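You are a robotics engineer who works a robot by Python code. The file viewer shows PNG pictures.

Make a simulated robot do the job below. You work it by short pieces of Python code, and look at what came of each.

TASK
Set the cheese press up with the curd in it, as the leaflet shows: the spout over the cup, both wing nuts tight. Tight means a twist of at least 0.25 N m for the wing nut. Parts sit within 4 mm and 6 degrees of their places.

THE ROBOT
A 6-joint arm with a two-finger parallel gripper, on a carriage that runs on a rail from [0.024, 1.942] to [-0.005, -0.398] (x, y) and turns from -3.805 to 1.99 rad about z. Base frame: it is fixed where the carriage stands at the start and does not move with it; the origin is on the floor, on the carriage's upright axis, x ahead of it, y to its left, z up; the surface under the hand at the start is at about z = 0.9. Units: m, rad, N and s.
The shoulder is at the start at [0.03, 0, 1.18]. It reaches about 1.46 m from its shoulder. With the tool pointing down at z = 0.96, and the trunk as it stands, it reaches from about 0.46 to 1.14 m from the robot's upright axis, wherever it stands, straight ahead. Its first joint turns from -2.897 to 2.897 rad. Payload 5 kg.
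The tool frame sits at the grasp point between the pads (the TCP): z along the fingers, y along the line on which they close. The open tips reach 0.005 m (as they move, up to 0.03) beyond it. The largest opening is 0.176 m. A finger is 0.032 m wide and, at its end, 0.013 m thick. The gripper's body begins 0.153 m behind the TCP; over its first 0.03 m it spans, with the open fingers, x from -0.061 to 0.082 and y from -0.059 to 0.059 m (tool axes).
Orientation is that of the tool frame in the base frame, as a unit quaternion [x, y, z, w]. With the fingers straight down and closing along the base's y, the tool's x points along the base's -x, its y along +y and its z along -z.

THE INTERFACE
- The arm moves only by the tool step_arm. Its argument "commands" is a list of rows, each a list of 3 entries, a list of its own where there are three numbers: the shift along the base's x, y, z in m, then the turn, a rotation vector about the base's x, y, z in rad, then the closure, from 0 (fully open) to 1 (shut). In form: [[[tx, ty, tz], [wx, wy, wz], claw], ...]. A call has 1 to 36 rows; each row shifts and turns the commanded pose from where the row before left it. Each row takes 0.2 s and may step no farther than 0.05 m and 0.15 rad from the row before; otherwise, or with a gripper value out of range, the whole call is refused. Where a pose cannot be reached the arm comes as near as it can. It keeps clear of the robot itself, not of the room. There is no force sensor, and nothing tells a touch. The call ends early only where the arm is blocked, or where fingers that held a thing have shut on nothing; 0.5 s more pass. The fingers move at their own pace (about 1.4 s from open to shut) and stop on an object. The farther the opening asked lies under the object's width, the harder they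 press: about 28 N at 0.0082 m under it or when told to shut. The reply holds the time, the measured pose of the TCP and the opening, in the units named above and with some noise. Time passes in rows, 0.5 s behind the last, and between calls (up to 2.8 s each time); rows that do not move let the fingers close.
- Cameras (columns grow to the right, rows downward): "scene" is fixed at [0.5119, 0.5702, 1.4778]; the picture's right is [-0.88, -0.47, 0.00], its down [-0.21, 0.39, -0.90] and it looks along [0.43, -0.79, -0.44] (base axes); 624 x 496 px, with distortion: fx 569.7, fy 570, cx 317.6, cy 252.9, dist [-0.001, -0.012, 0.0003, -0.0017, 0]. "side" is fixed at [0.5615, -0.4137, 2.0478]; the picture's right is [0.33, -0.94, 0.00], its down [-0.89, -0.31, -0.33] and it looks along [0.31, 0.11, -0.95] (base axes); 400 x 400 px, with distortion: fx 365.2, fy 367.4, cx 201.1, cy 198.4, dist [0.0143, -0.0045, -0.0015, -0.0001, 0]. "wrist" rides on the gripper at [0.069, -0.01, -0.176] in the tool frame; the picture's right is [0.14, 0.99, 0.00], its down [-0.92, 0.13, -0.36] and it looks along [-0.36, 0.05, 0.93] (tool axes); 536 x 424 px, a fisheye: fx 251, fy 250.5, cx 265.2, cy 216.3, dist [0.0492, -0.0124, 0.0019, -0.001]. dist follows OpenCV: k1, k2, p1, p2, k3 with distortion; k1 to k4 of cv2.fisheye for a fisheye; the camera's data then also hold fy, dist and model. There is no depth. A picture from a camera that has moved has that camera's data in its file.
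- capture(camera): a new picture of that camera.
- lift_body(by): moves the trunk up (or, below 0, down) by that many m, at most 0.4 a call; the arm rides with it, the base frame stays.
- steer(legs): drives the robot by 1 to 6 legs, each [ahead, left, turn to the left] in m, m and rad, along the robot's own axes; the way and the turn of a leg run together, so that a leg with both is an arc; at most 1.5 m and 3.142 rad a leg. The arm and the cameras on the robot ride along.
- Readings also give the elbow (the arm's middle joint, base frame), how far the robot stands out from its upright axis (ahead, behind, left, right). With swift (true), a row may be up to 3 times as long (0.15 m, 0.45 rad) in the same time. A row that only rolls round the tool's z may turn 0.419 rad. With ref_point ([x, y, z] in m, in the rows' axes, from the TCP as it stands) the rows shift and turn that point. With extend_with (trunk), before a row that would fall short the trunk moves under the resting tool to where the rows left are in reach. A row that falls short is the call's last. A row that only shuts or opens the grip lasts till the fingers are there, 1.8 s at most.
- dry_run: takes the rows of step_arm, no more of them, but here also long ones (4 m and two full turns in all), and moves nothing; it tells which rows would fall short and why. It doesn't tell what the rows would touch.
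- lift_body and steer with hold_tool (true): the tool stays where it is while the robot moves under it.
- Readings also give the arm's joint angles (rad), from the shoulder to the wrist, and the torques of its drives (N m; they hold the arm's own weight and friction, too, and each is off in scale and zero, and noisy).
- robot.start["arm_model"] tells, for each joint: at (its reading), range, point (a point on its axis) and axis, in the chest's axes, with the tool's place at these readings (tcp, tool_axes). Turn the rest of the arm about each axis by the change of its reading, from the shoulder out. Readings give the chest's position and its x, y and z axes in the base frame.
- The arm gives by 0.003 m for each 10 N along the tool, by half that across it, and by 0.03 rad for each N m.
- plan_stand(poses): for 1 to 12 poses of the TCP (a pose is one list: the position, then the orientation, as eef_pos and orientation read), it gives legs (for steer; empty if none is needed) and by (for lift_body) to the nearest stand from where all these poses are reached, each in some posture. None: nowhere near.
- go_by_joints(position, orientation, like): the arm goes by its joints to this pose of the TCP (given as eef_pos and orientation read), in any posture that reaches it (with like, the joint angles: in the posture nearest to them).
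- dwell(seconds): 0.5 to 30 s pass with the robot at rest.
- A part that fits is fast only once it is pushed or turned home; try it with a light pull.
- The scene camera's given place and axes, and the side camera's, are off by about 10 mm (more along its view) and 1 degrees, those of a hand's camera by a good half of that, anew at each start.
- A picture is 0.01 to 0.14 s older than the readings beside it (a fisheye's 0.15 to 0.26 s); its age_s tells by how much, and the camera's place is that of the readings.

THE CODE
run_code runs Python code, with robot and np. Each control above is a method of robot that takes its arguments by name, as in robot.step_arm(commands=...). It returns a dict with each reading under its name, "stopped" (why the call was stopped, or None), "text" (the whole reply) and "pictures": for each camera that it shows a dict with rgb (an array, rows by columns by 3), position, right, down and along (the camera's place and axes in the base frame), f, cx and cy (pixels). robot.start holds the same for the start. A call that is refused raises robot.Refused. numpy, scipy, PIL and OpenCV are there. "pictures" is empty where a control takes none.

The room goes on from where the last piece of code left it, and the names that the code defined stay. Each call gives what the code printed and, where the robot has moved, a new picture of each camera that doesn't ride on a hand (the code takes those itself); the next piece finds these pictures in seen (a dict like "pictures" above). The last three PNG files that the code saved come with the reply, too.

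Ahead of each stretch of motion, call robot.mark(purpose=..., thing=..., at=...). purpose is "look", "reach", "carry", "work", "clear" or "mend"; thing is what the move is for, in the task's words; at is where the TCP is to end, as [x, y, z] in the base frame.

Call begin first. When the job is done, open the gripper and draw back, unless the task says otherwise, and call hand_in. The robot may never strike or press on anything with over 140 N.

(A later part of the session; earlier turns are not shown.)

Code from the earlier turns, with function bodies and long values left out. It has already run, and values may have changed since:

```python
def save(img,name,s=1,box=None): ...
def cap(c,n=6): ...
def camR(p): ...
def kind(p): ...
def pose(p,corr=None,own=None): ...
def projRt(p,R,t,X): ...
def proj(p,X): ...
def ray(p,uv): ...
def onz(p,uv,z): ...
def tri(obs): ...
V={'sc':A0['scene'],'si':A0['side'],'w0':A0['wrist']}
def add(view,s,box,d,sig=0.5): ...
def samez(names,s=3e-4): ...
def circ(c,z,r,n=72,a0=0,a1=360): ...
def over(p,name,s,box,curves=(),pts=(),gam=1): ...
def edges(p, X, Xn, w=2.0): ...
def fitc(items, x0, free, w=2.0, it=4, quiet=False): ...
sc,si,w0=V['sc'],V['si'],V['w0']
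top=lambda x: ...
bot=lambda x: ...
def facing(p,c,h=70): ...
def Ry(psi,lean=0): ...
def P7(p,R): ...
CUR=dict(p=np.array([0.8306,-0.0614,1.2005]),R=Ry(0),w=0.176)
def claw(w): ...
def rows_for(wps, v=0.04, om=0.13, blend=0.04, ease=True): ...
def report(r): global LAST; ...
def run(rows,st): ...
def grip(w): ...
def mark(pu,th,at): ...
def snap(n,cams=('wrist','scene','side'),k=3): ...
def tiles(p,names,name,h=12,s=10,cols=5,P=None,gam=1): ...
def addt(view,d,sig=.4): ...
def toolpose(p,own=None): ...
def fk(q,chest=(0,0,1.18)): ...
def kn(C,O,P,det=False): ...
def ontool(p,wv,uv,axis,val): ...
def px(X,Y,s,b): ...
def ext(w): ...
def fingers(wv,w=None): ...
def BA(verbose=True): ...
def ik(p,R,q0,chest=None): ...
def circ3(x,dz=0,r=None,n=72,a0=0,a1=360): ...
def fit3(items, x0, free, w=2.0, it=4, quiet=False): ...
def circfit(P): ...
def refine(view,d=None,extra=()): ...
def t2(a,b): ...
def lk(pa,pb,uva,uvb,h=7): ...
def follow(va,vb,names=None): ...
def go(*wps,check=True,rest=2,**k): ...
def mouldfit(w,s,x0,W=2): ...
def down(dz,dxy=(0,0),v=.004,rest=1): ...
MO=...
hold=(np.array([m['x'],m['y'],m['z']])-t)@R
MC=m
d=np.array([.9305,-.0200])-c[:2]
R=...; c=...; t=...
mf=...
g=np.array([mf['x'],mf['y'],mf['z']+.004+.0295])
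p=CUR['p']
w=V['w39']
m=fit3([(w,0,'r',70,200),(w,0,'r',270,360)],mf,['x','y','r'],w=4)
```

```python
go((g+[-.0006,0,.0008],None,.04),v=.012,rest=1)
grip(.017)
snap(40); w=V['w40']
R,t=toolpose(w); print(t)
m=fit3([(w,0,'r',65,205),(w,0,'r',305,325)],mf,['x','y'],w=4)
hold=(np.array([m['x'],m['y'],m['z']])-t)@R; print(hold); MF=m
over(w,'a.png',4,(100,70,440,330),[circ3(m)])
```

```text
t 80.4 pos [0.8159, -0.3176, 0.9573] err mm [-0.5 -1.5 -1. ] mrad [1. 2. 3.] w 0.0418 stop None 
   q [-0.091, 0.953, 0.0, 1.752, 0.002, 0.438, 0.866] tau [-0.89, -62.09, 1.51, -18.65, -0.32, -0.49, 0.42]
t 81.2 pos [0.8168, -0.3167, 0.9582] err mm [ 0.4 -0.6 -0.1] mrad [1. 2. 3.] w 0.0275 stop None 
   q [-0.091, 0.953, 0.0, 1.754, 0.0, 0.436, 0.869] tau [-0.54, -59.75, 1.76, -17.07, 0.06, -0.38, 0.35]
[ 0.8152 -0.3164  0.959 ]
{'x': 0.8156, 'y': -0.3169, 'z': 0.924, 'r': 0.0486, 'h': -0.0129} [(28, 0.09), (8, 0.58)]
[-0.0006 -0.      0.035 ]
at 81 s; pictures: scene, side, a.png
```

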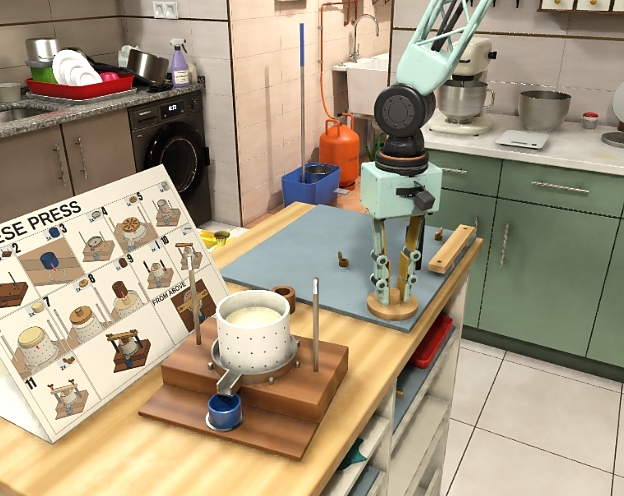

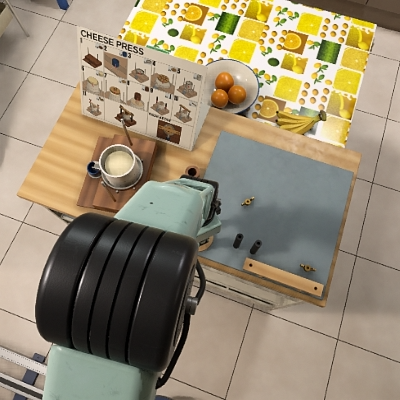

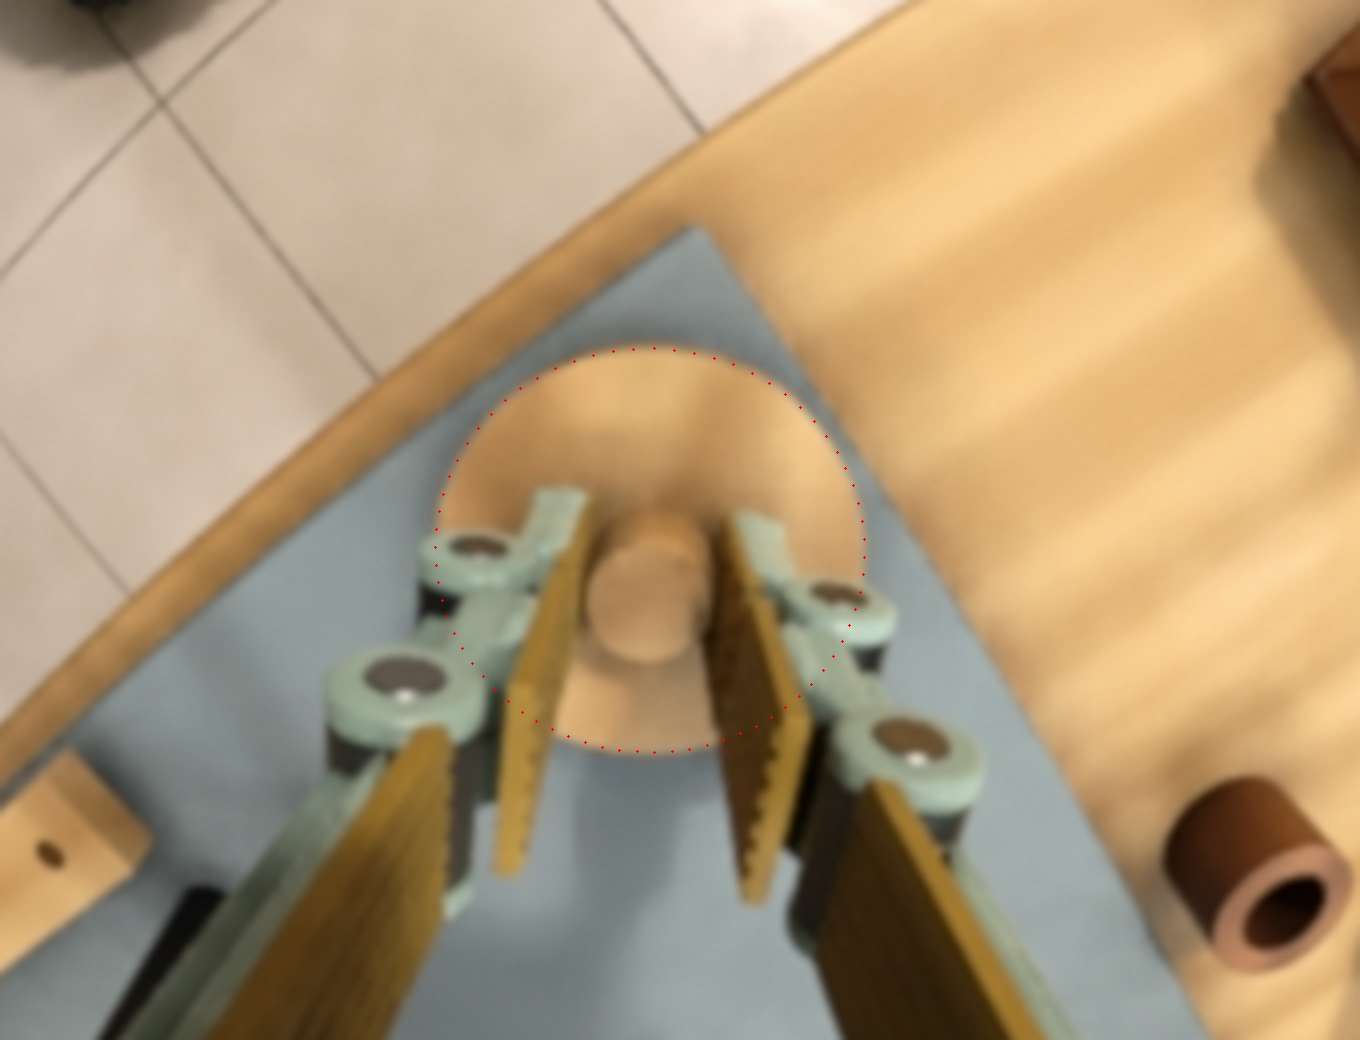

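```python
def seq(*segs,rest=2,check=True):
    keep=dict(CUR); rows=[];st=[]
    try:
        for wps,k in segs:
            a,b=rows_for(wps,**k); rows+=a; st+=b; CUR.update(p=b[-1][0],R=b[-1][1],w=b[-1][2])
    finally: CUR.update(keep)
    rows+= [[[0,0,0],[0,0,0],rows[-1][2]]]*rest; st+=[st[-1]]*rest
    if check:
        t=robot.dry_run(commands=rows[:36])['text']
        if 'every row is in reach' not in t: raise RuntimeError(t)
    return run(rows,st)
SLOW=dict(v=.004,ease=False)
c=np.array([.9285,-.0188]); p=CUR['p']
mark('carry','follower',[*c,1.061])
seq(([(p+[0,0,.05],None,None),([.935,-.14,1.12],None,None),([*c,1.122],None,None),([*c,1.111],None,None)],dict(blend=.04)),([([*c,1.092],None,None)],SLOW))
snap(41); w,s=V['w41'],V['sc41']
follow('w37','w41')
R,t=toolpose(w); cc=t+R@hold; print(cc)
m=fit3([(w,0,'r',65,205),(w,0,'r',305,325),(s,0,'r',40,220),(s,'h','r',70,180)],dict(MF,x=cc[0],y=cc[1],z=cc[2]),['x','y','z','r','h'],w=1.5)
over(w,'a.png',7,(175,120,350,280),[circ3(m),circ3(MO)])
over(s,'b.png',10,(200,260,310,350),[circ3(m,n=36),circ3(MO,n=36)])
```

```text
t 85.1 pos [0.9273, -0.0191, 1.091] err mm [-1.2 -0.3 -1. ] mrad [1. 2. 3.] w 0.0275 stop None 
   q [-0.389, 1.004, 0.0, 1.213, 0.002, 0.929, 1.166] tau [-0.3, -68.24, 3.1, -29.31, 0.03, -0.5, 0.32]
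drop block 0.27
w41 own [-0.0006 -0.0005 -0.0006  0.      0.0003  0.0002] res [-0.1  0.  -0.   0.3 -0.2  0.2  0.3 -0.4 -0.2 -0.3 -0.4  0.4  0.7 -0.3] tool [ 0.9292 -0.0192  1.0903] -cmd [ 0.0007 -0.0004 -0.0017]
[ 0.9294 -0.0196  1.0552]
{'x': 0.9292, 'y': -0.0198, 'z': 1.0562, 'r': 0.0486, 'h': -0.0127} [(23, 0.28), (8, 0.01), (34, 0.11), (22, 0.1)]
at 85 s; pictures: scene, side, a.png, b.png
```

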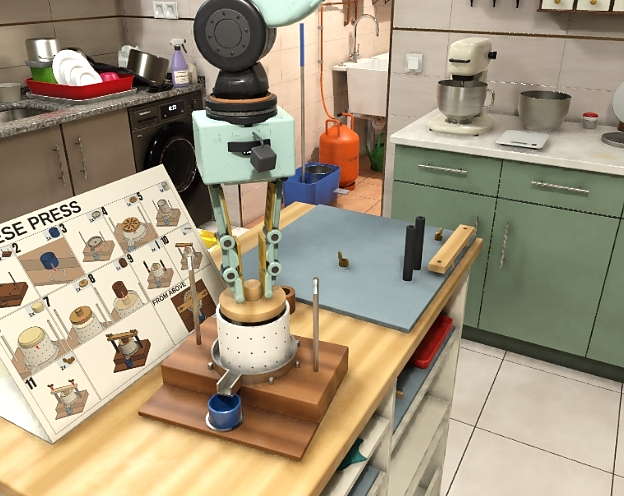

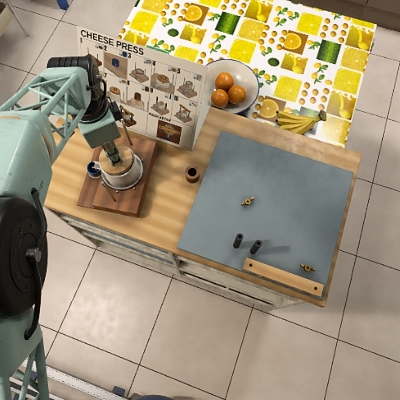

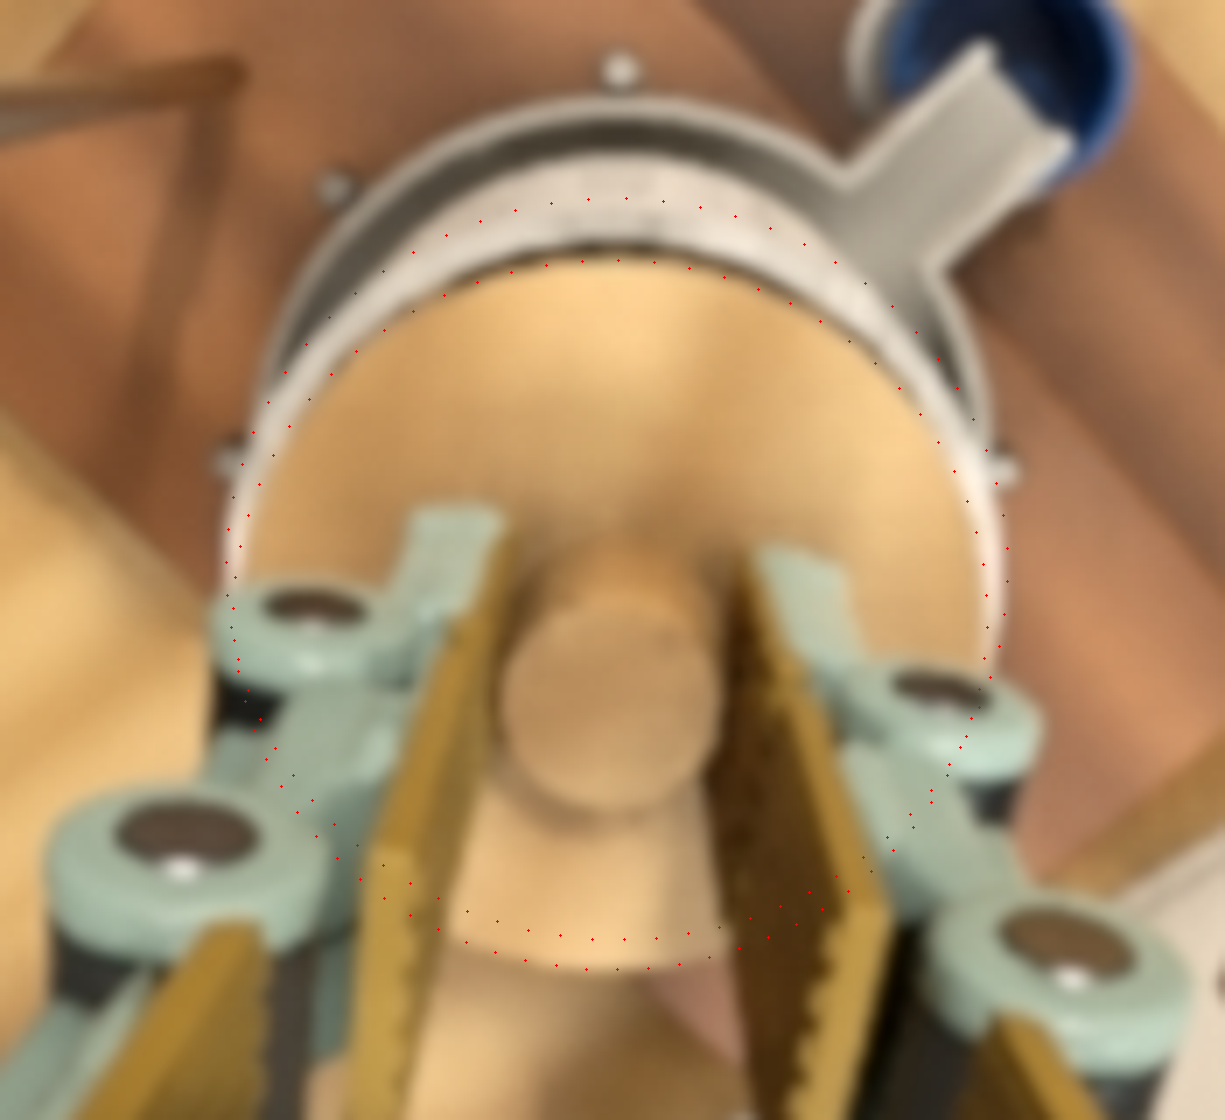

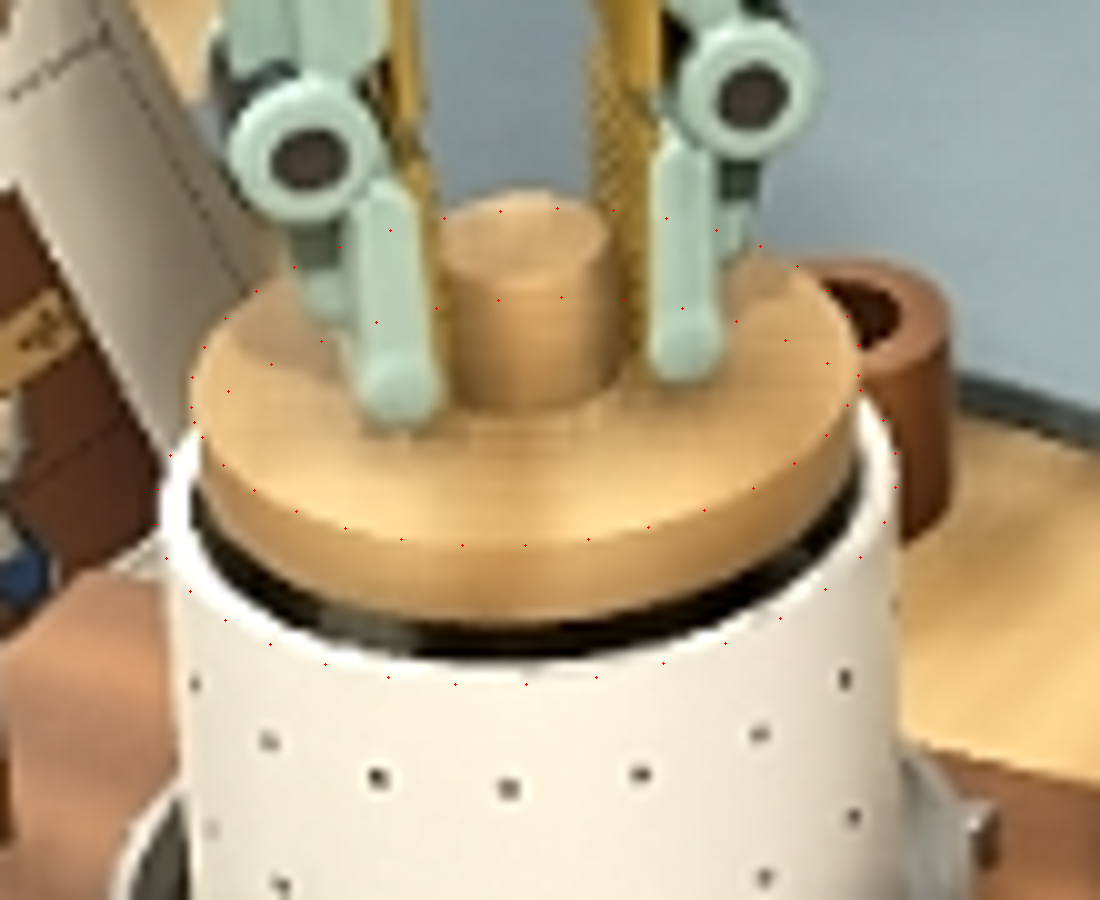

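```python
def free(r,z=.0012):
    T=r['joint torques']; return abs(T[5]+.42)<.6 and abs(T[4]+.1)<.5 and r['eef_pos'][2]-CUR['p'][2]<z
r=down(.012,(.0005,.0002))
if free(r): r=down(.020,v=.006)
snap(42); w,s=V['w42'],V['sc42']
save(w['rgb'],'a.png',7,(175,120,350,280))
save(s['rgb'],'b.png',10,(200,260,310,350))
```

```text
t 86.3 pos [0.9289, -0.0199, 1.0789] err mm [-0.1 -1.3 -1.1] mrad [1. 2. 3.] w 0.0275 stop None 
   q [-0.389, 1.012, 0.0, 1.215, 0.002, 0.916, 1.166] tau [-1.22, -69.8, -0.21, -29.33, -0.31, -0.4, 0.17]
t 87.5 pos [0.9299, -0.0192, 1.06] err mm [ 0.9 -0.6  0. ] mrad [1. 2. 3.] w 0.0275 stop None 
   q [-0.387, 1.033, 0.0, 1.216, 0.002, 0.895, 1.164] tau [-0.43, -68.2, 2.15, -27.22, -0.09, -0.37, 0.61]
at 87 s; pictures: scene, side, a.png, b.png
```

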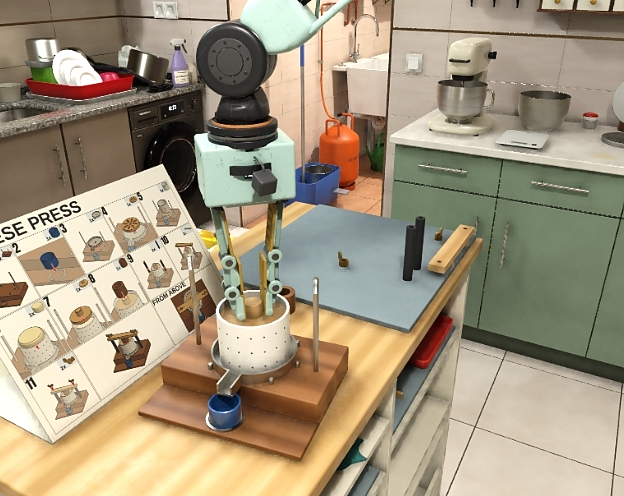

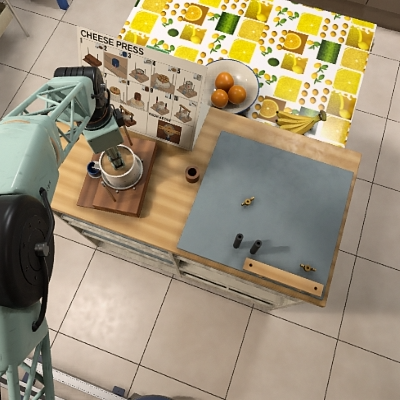

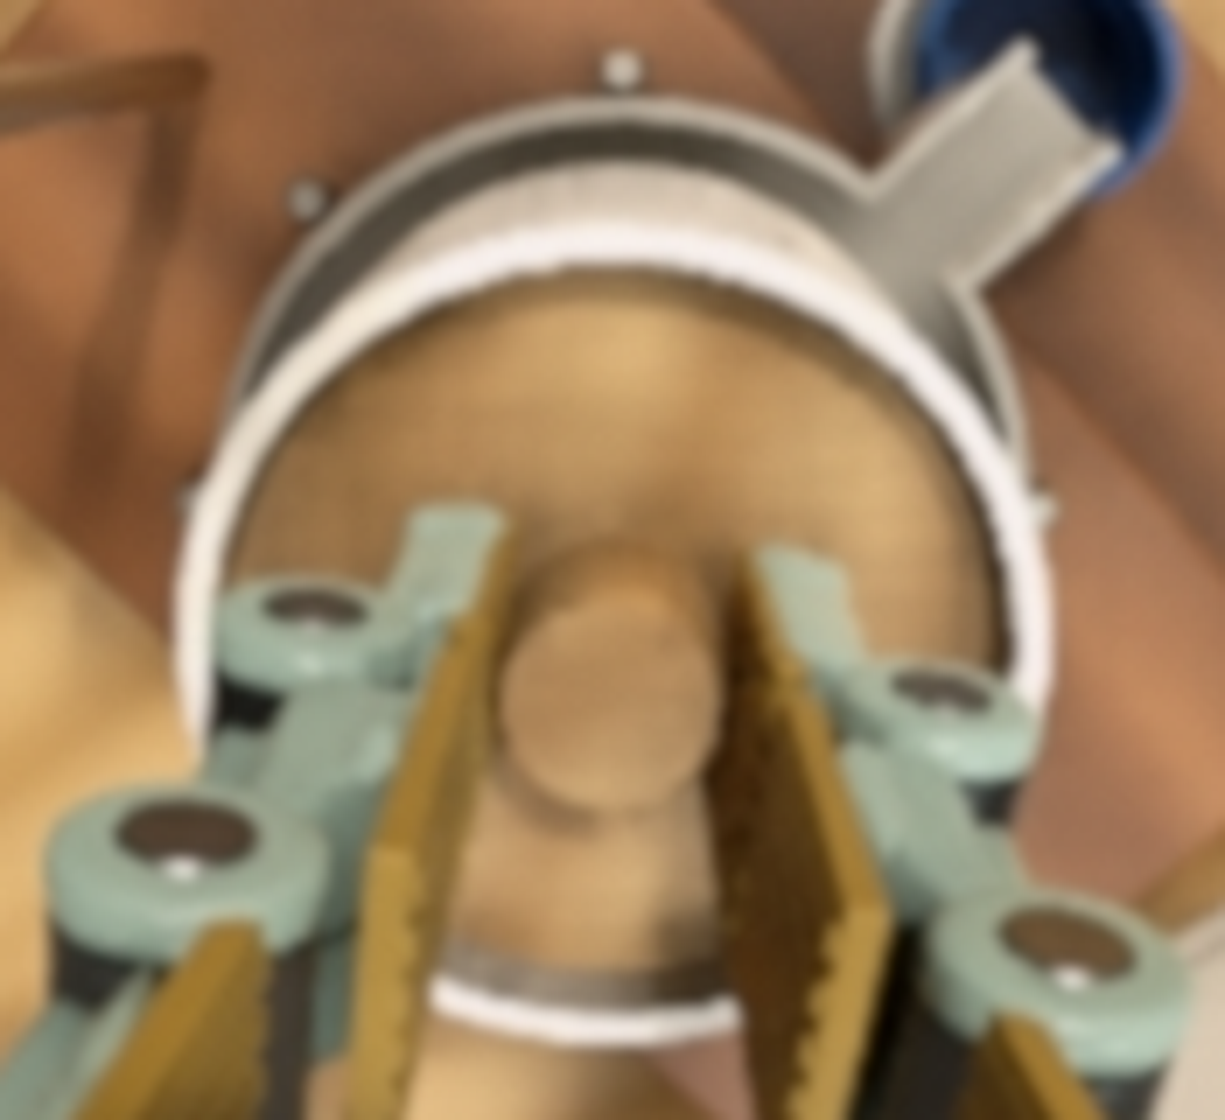

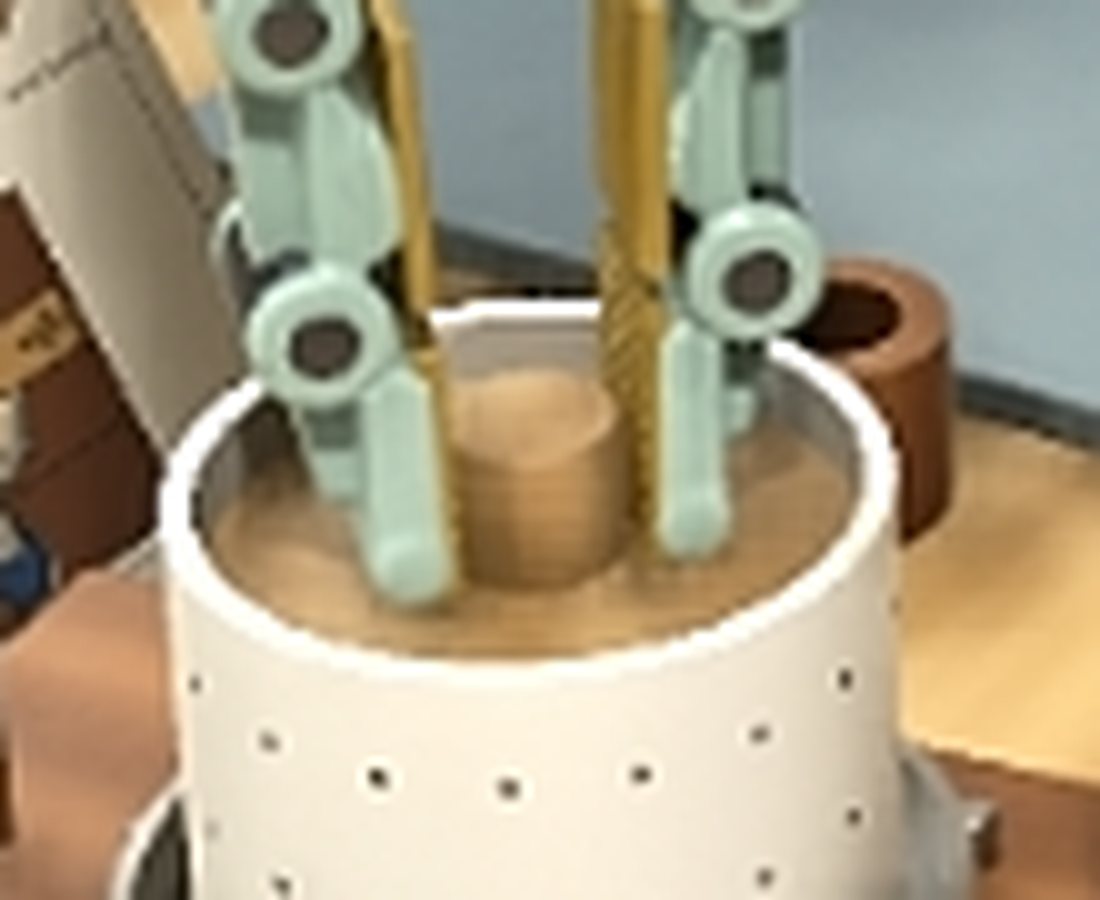

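```python
mark('clear','follower',CUR['p']+[0,0,.04])
grip(.042)
snap(43)
mb=fit3([(sc,0,'r',0,360),(si,0,'r',0,360),(V['w9'],0,'ri',0,360),(V['w8'],0,'ri',0,360),(sc,0,'ri',0,360),(sc,'h','r',60,170)],dict(x=1.0077,y=-.2296,z=.937,r=.024,ri=.0145,h=-.039),['x','y','z','r','ri','h'],w=1.2)
g=np.array([mb['x'],mb['y'],mb['z']-.02+.03])
mark('reach','pressure block',g)
p=CUR['p']
go((p+[0,0,.045],None,None),([.945,-.11,1.10],None,None),([g[0],g[1],1.04],None,.07),([g[0],g[1],.98],None,None),blend=.025,rest=1)
snap(44); w=V['w44']
m=fit3([(w,0,'ri',0,360)],mb,['x','y','ri'],w=4)
print(toolpose(w)[1])
over(w,'a.png',4,(100,70,440,330),[circ3(mb)])
save(V['sc44']['rgb'],'b.png',10,(200,260,310,350))
save(V['w43']['rgb'],'c.png',7,(175,120,350,280))
```

```text
t 88.0 pos [0.9298, -0.0192, 1.0599] err mm [ 0.8 -0.6 -0.1] mrad [1. 2. 3.] w 0.0415 stop None 
   q [-0.387, 1.031, 0.0, 1.218, 0.002, 0.894, 1.164] tau [-0.65, -71.25, 2.12, -27.88, -0.04, -0.34, 0.24]
{'x': 1.0081, 'y': -0.2297, 'z': 0.9372, 'r': 0.0238, 'ri': 0.0137, 'h': -0.0393} [(70, 0.1), (69, 0.1), (72, 0.09), (72, 0.2), (72, 0.3), (22, 0.1)]
t 90.4 pos [1.0069, -0.2293, 0.9771] err mm [-1.2  0.4 -2.9] mrad [-3.  3. -0.] w 0.0697 stop None 
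   q [-0.162, 1.147, 0.0, 1.14, -0.002, 0.857, 0.946] tau [-0.62, -71.58, 1.86, -27.81, 0.02, -0.07, 0.37]
{'x': 1.0089, 'y': -0.229, 'z': 0.9372, 'r': 0.0238, 'ri': 0.0141, 'h': -0.0393} [(72, 0.1)]
[ 1.0091 -0.228   0.978 ]
at 90 s; pictures: scene, side, a.png, b.png, c.png
```

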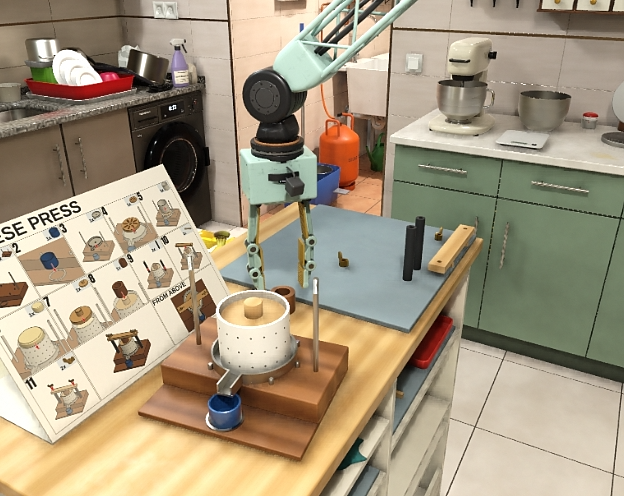

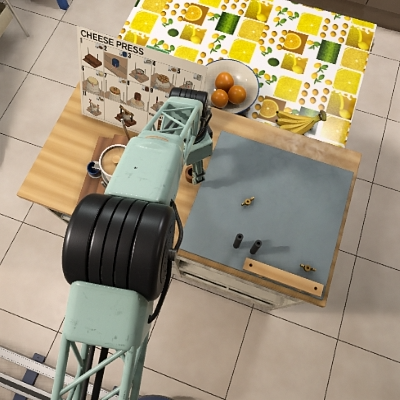

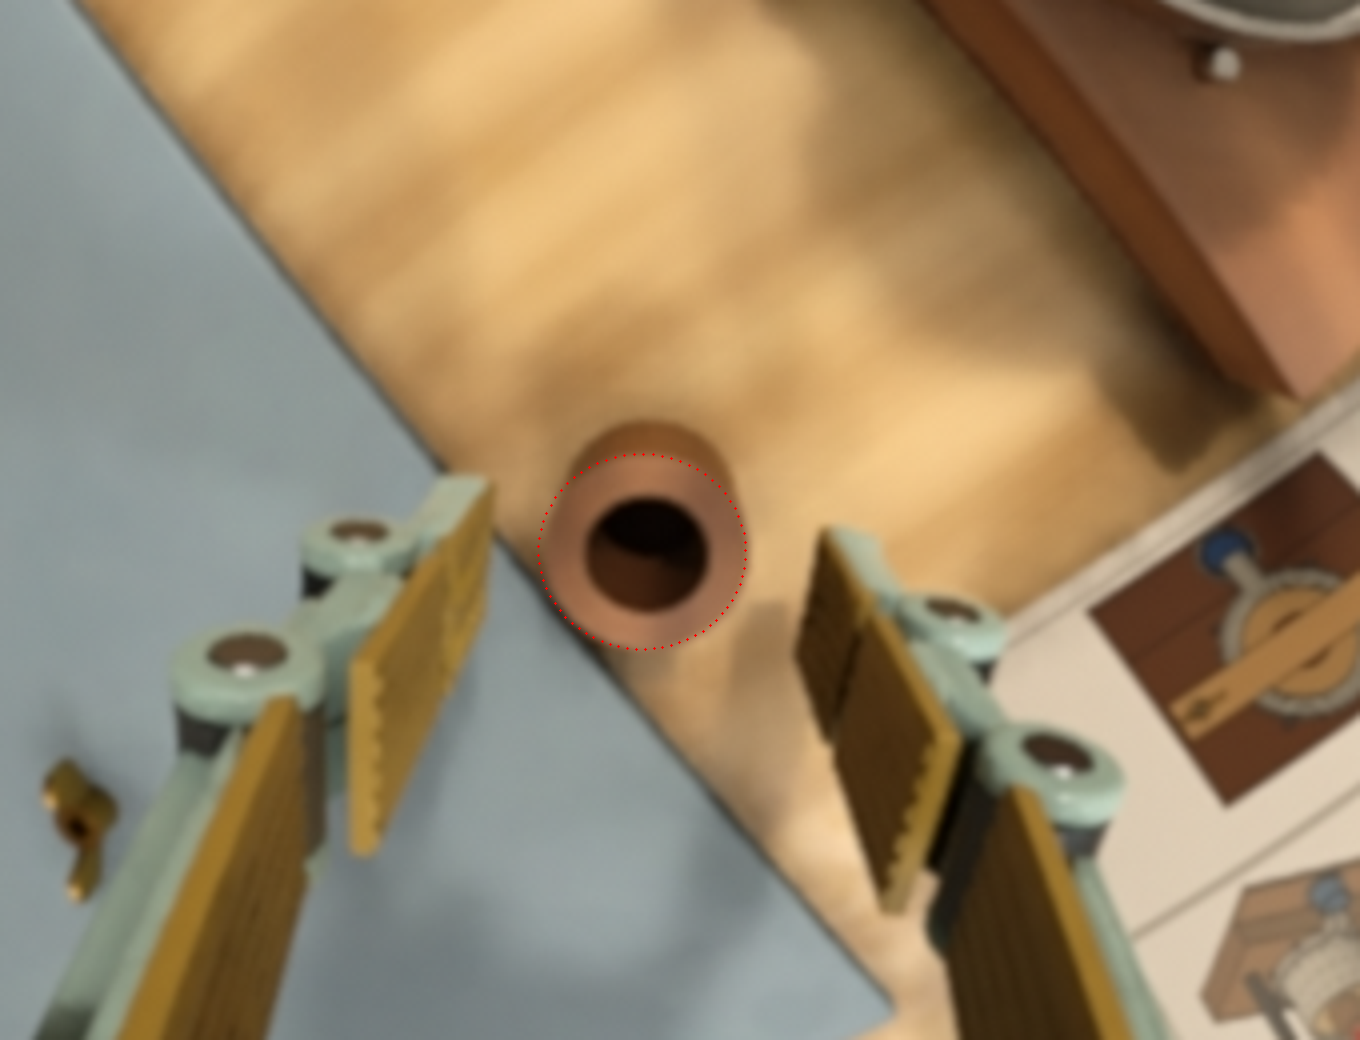

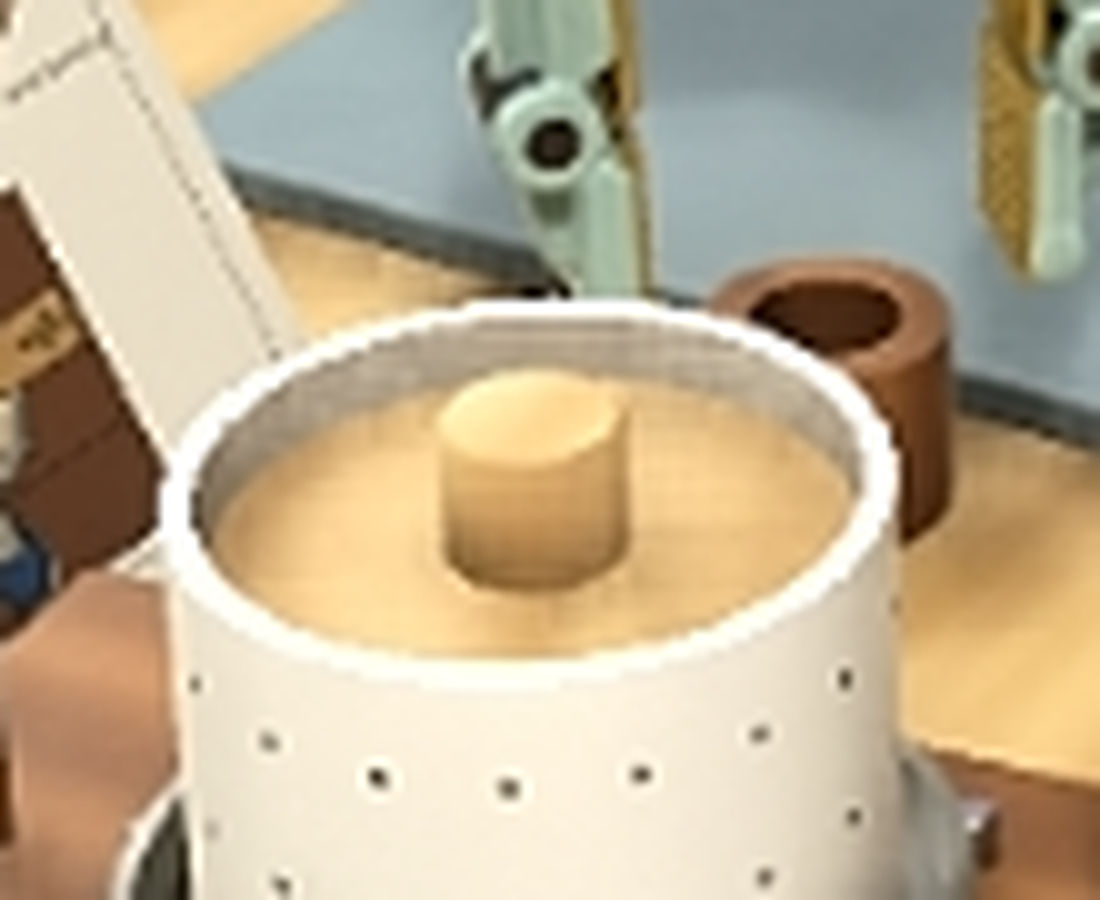

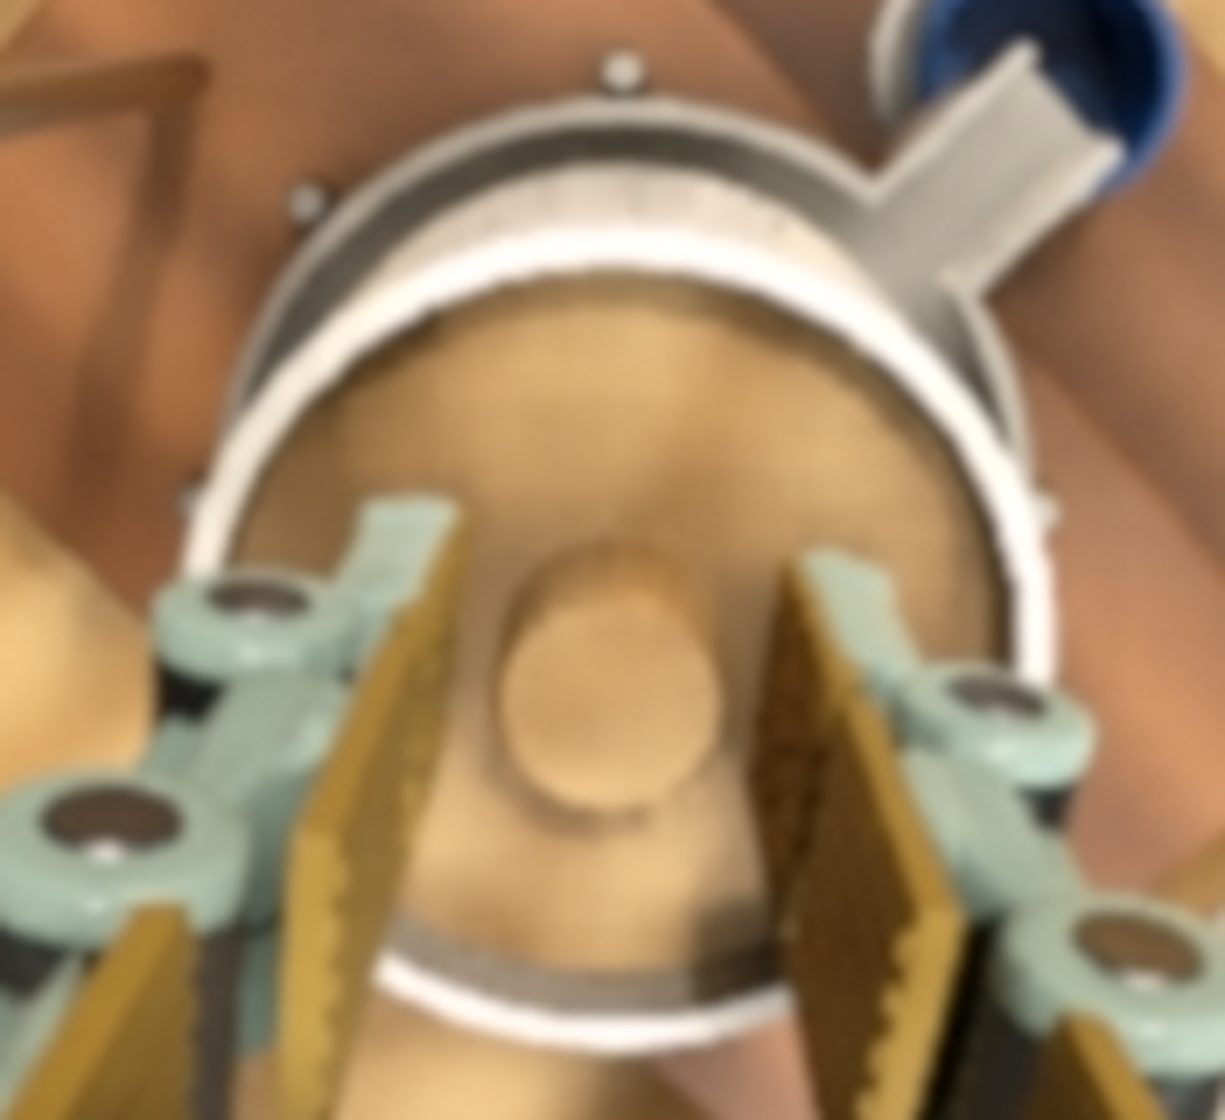

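```python
go((g+[-.0004,0,.001],None,.062),v=.012,rest=1)
grip(.039)
snap(45); w=V['w45']
R,t=toolpose(w); print(t)
m=fit3([(w,0,'ri',0,360)],mb,['x','y','ri'],w=4); MB=m
hold=(np.array([m['x'],m['y'],m['z']])-t)@R; print(hold)
follow('w41','w43')
mk=fit3([(V['w43'],0,'r',200,430),(V['sc44'],0,'r',0,360),(V['sc44'],'h','r',60,190)],dict(x=.930,y=-.0197,z=1.047,r=.013,h=-.022),['x','y','z','r','h'],w=2)
over(w,'a.png',7,(175,120,350,280),[circ3(m,0,'ri',36),circ3(m,0,'r',36)])
over(V['w43'],'b.png',7,(175,120,350,280),[circ3(mk,n=24)])
```

```text
t 91.9 pos [1.0085, -0.2303, 0.9475] err mm [ 0.8 -0.6 -0.7] mrad [-3.  3. -0.] w 0.0609 stop None 
   q [-0.161, 1.18, 0.0, 1.133, -0.003, 0.831, 0.946] tau [-1.06, -71.85, 2.57, -25.35, -0.07, -0.45, 0.26]
t 92.7 pos [1.0085, -0.2303, 0.9475] err mm [ 0.8 -0.6 -0.7] mrad [-4.  2. -0.] w 0.0476 stop None 
   q [-0.161, 1.18, 0.0, 1.133, -0.003, 0.831, 0.944] tau [-2.57, -72.01, 3.51, -25.99, 0.07, -0.45, 0.53]
[ 1.009  -0.2302  0.9473]
{'x': 1.0084, 'y': -0.2297, 'z': 0.9372, 'r': 0.0238, 'ri': 0.0142, 'h': -0.0393} [(72, 0.1)]
[ 0.0008 -0.0001  0.0101]
w43 own [ 0.001  -0.0011 -0.0002 -0.0004 -0.0008  0.0001] res [ 0.3 -0.3  0.   0.7 -0.1  0.2 -0.  -0.1 -0.7 -0.7 -0.2  0.7  0.9 -0. ] tool [ 0.9288 -0.0202  1.0601] -cmd [-0.0002 -0.0016  0.0001]
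{'x': 0.9296, 'y': -0.0207, 'z': 1.0474, 'r': 0.0129, 'h': -0.0226} [(46, 0.22), (70, 0.2), (26, 0.1)]
at 93 s; pictures: scene, side, a.png, b.png
```

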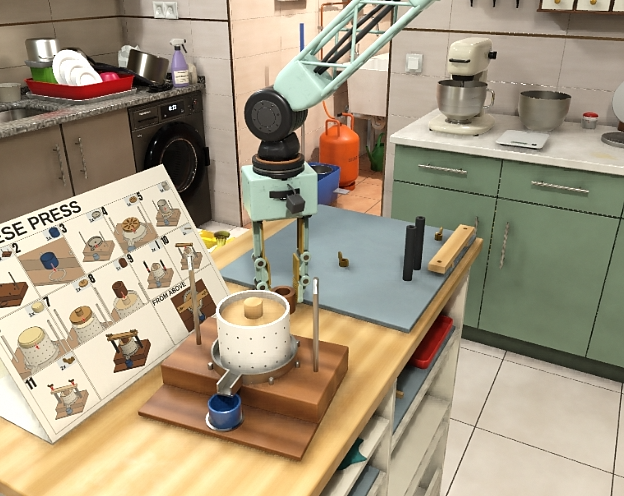

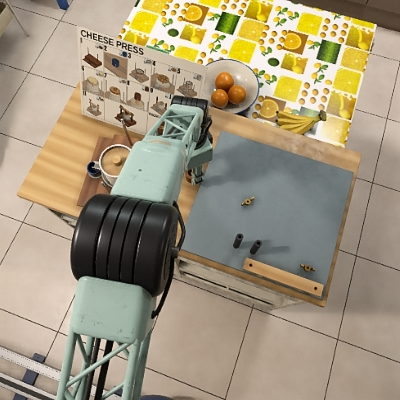

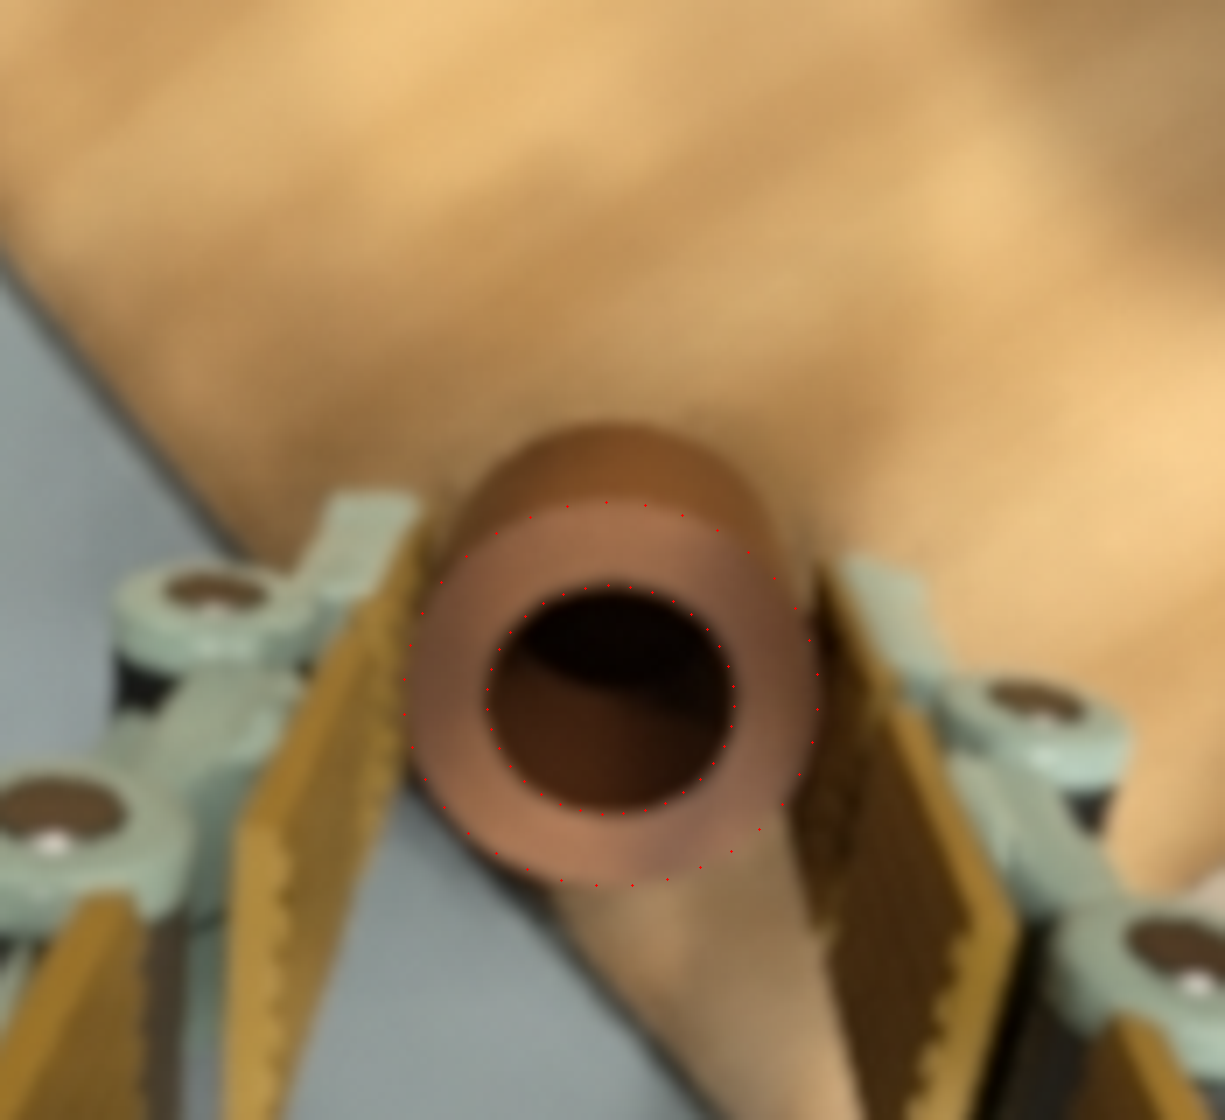

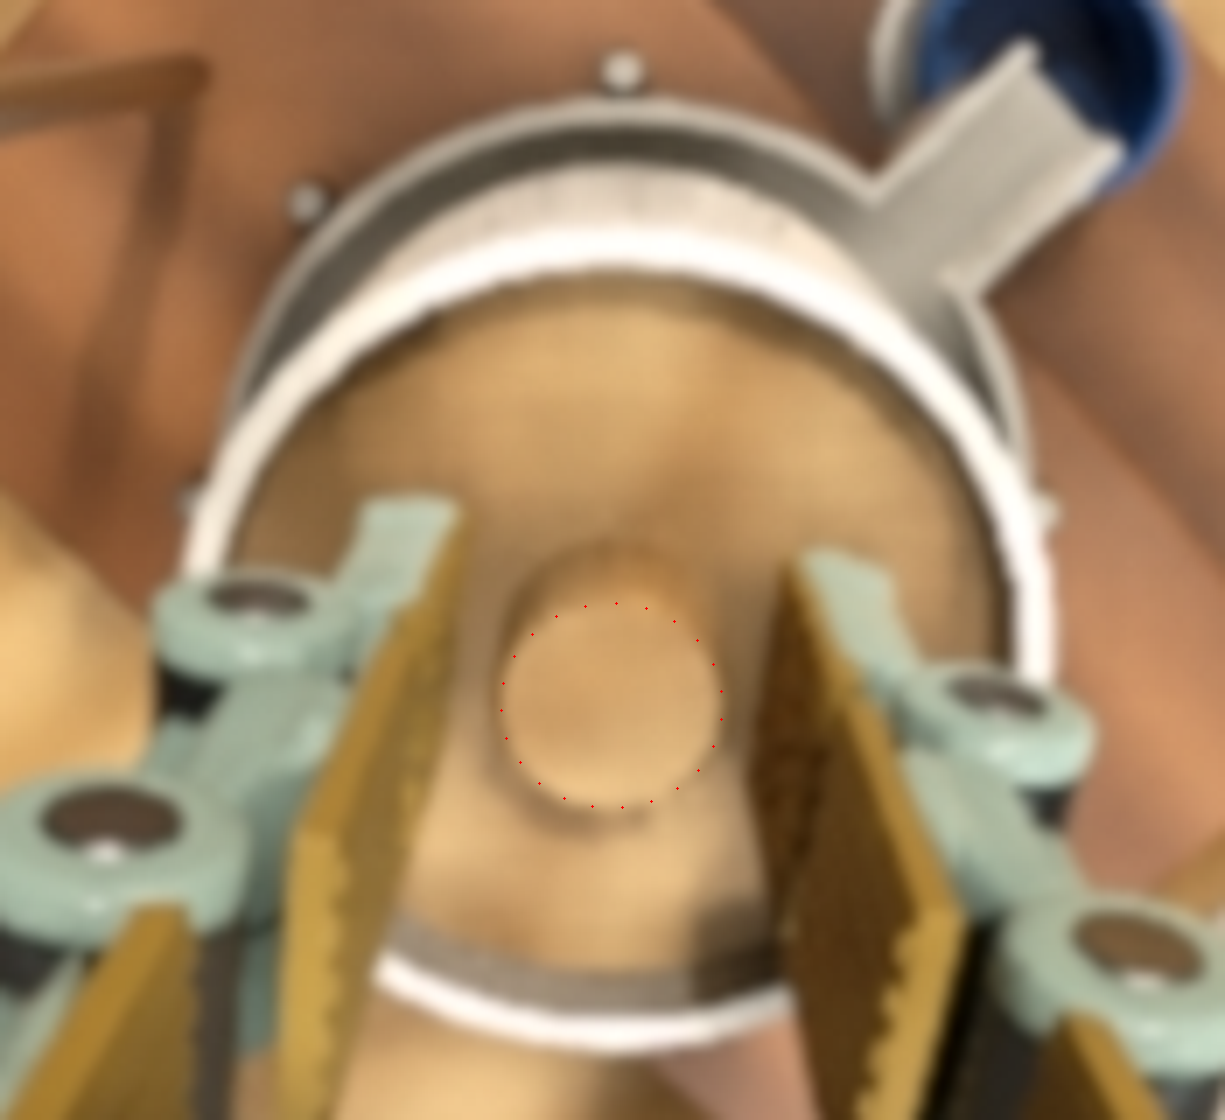

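```python
c=np.array([.9298,-.0203]); p=CUR['p']
mark('carry','pressure block',[*c,1.074])
seq(([(p+[0,0,.07],None,None),([.95,-.13,1.13],None,None),([*c,1.132],None,None),([*c,1.122],None,None)],dict(blend=.04)),([([*c,1.1035],None,None)],SLOW))
snap(46); w,s=V['w46'],V['sc46']
follow('w36','w46',['pNL','pN','Nb','lNL','lFL','cNL','cFL','cNR','Nt'])
R,t=toolpose(w); cc=t+R@hold; print(cc)
m=fit3([(w,0,'ri',0,360),(w,'h','r',100,170),(s,0,'ri',0,360),(s,'h','r',70,180)],dict(MB,x=cc[0],y=cc[1],z=cc[2]),['x','y','z','h'],w=1.5)
mo=fit3([(w,0,'r',200,235),(w,0,'r',35,75),(w,0,'ri',35,235),(s,0,'ri',50,200)],MO,['x','y','z','r','ri'],w=1.5)
over(w,'a.png',7,(175,120,350,280),[circ3(m,n=36),circ3(m,'h',n=36),circ3(mk,n=24),circ3(mo)])
over(s,'b.png',10,(200,260,310,350),[circ3(m,n=36),circ3(mk,n=24)])
```

```text
t 96.2 pos [0.9308, -0.0212, 1.1017] err mm [ 1.  -0.9 -1.8] mrad [ 1. -3.  1.] w 0.0476 stop None 
   q [-0.387, 0.993, 0.0, 1.208, 0.0, 0.939, 1.168] tau [0.55, -70.02, 3.18, -25.16, -0.06, -0.54, 0.25]
drop Nt 0.86
w46 own [-0.0001 -0.0012  0.0001 -0.0004  0.0002  0.0007] res [ 0.1  0.2  0.1  0.3 -0.   0.2 -0.4 -0.1  0.3 -0.1 -0.4 -0.4 -0.3  0.1  0.5 -0.1] tool [ 0.9318 -0.0203  1.1018] -cmd [ 0.002  -0.     -0.0017]
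[ 0.9311 -0.0198  1.0917]
{'x': 0.9311, 'y': -0.0198, 'z': 1.0918, 'r': 0.0238, 'ri': 0.0142, 'h': -0.0393} [(70, 0.1), (14, 0.1), (72, 0.1), (22, 0.09)]
{'x': 0.9301, 'y': -0.0201, 'z': 1.0368, 'r': 0.0545, 'ri': 0.0494} [(8, 0.1), (8, 0.15), (39, 0.11), (30, 0.11)]
at 96 s; pictures: scene, side, a.png, b.png
```

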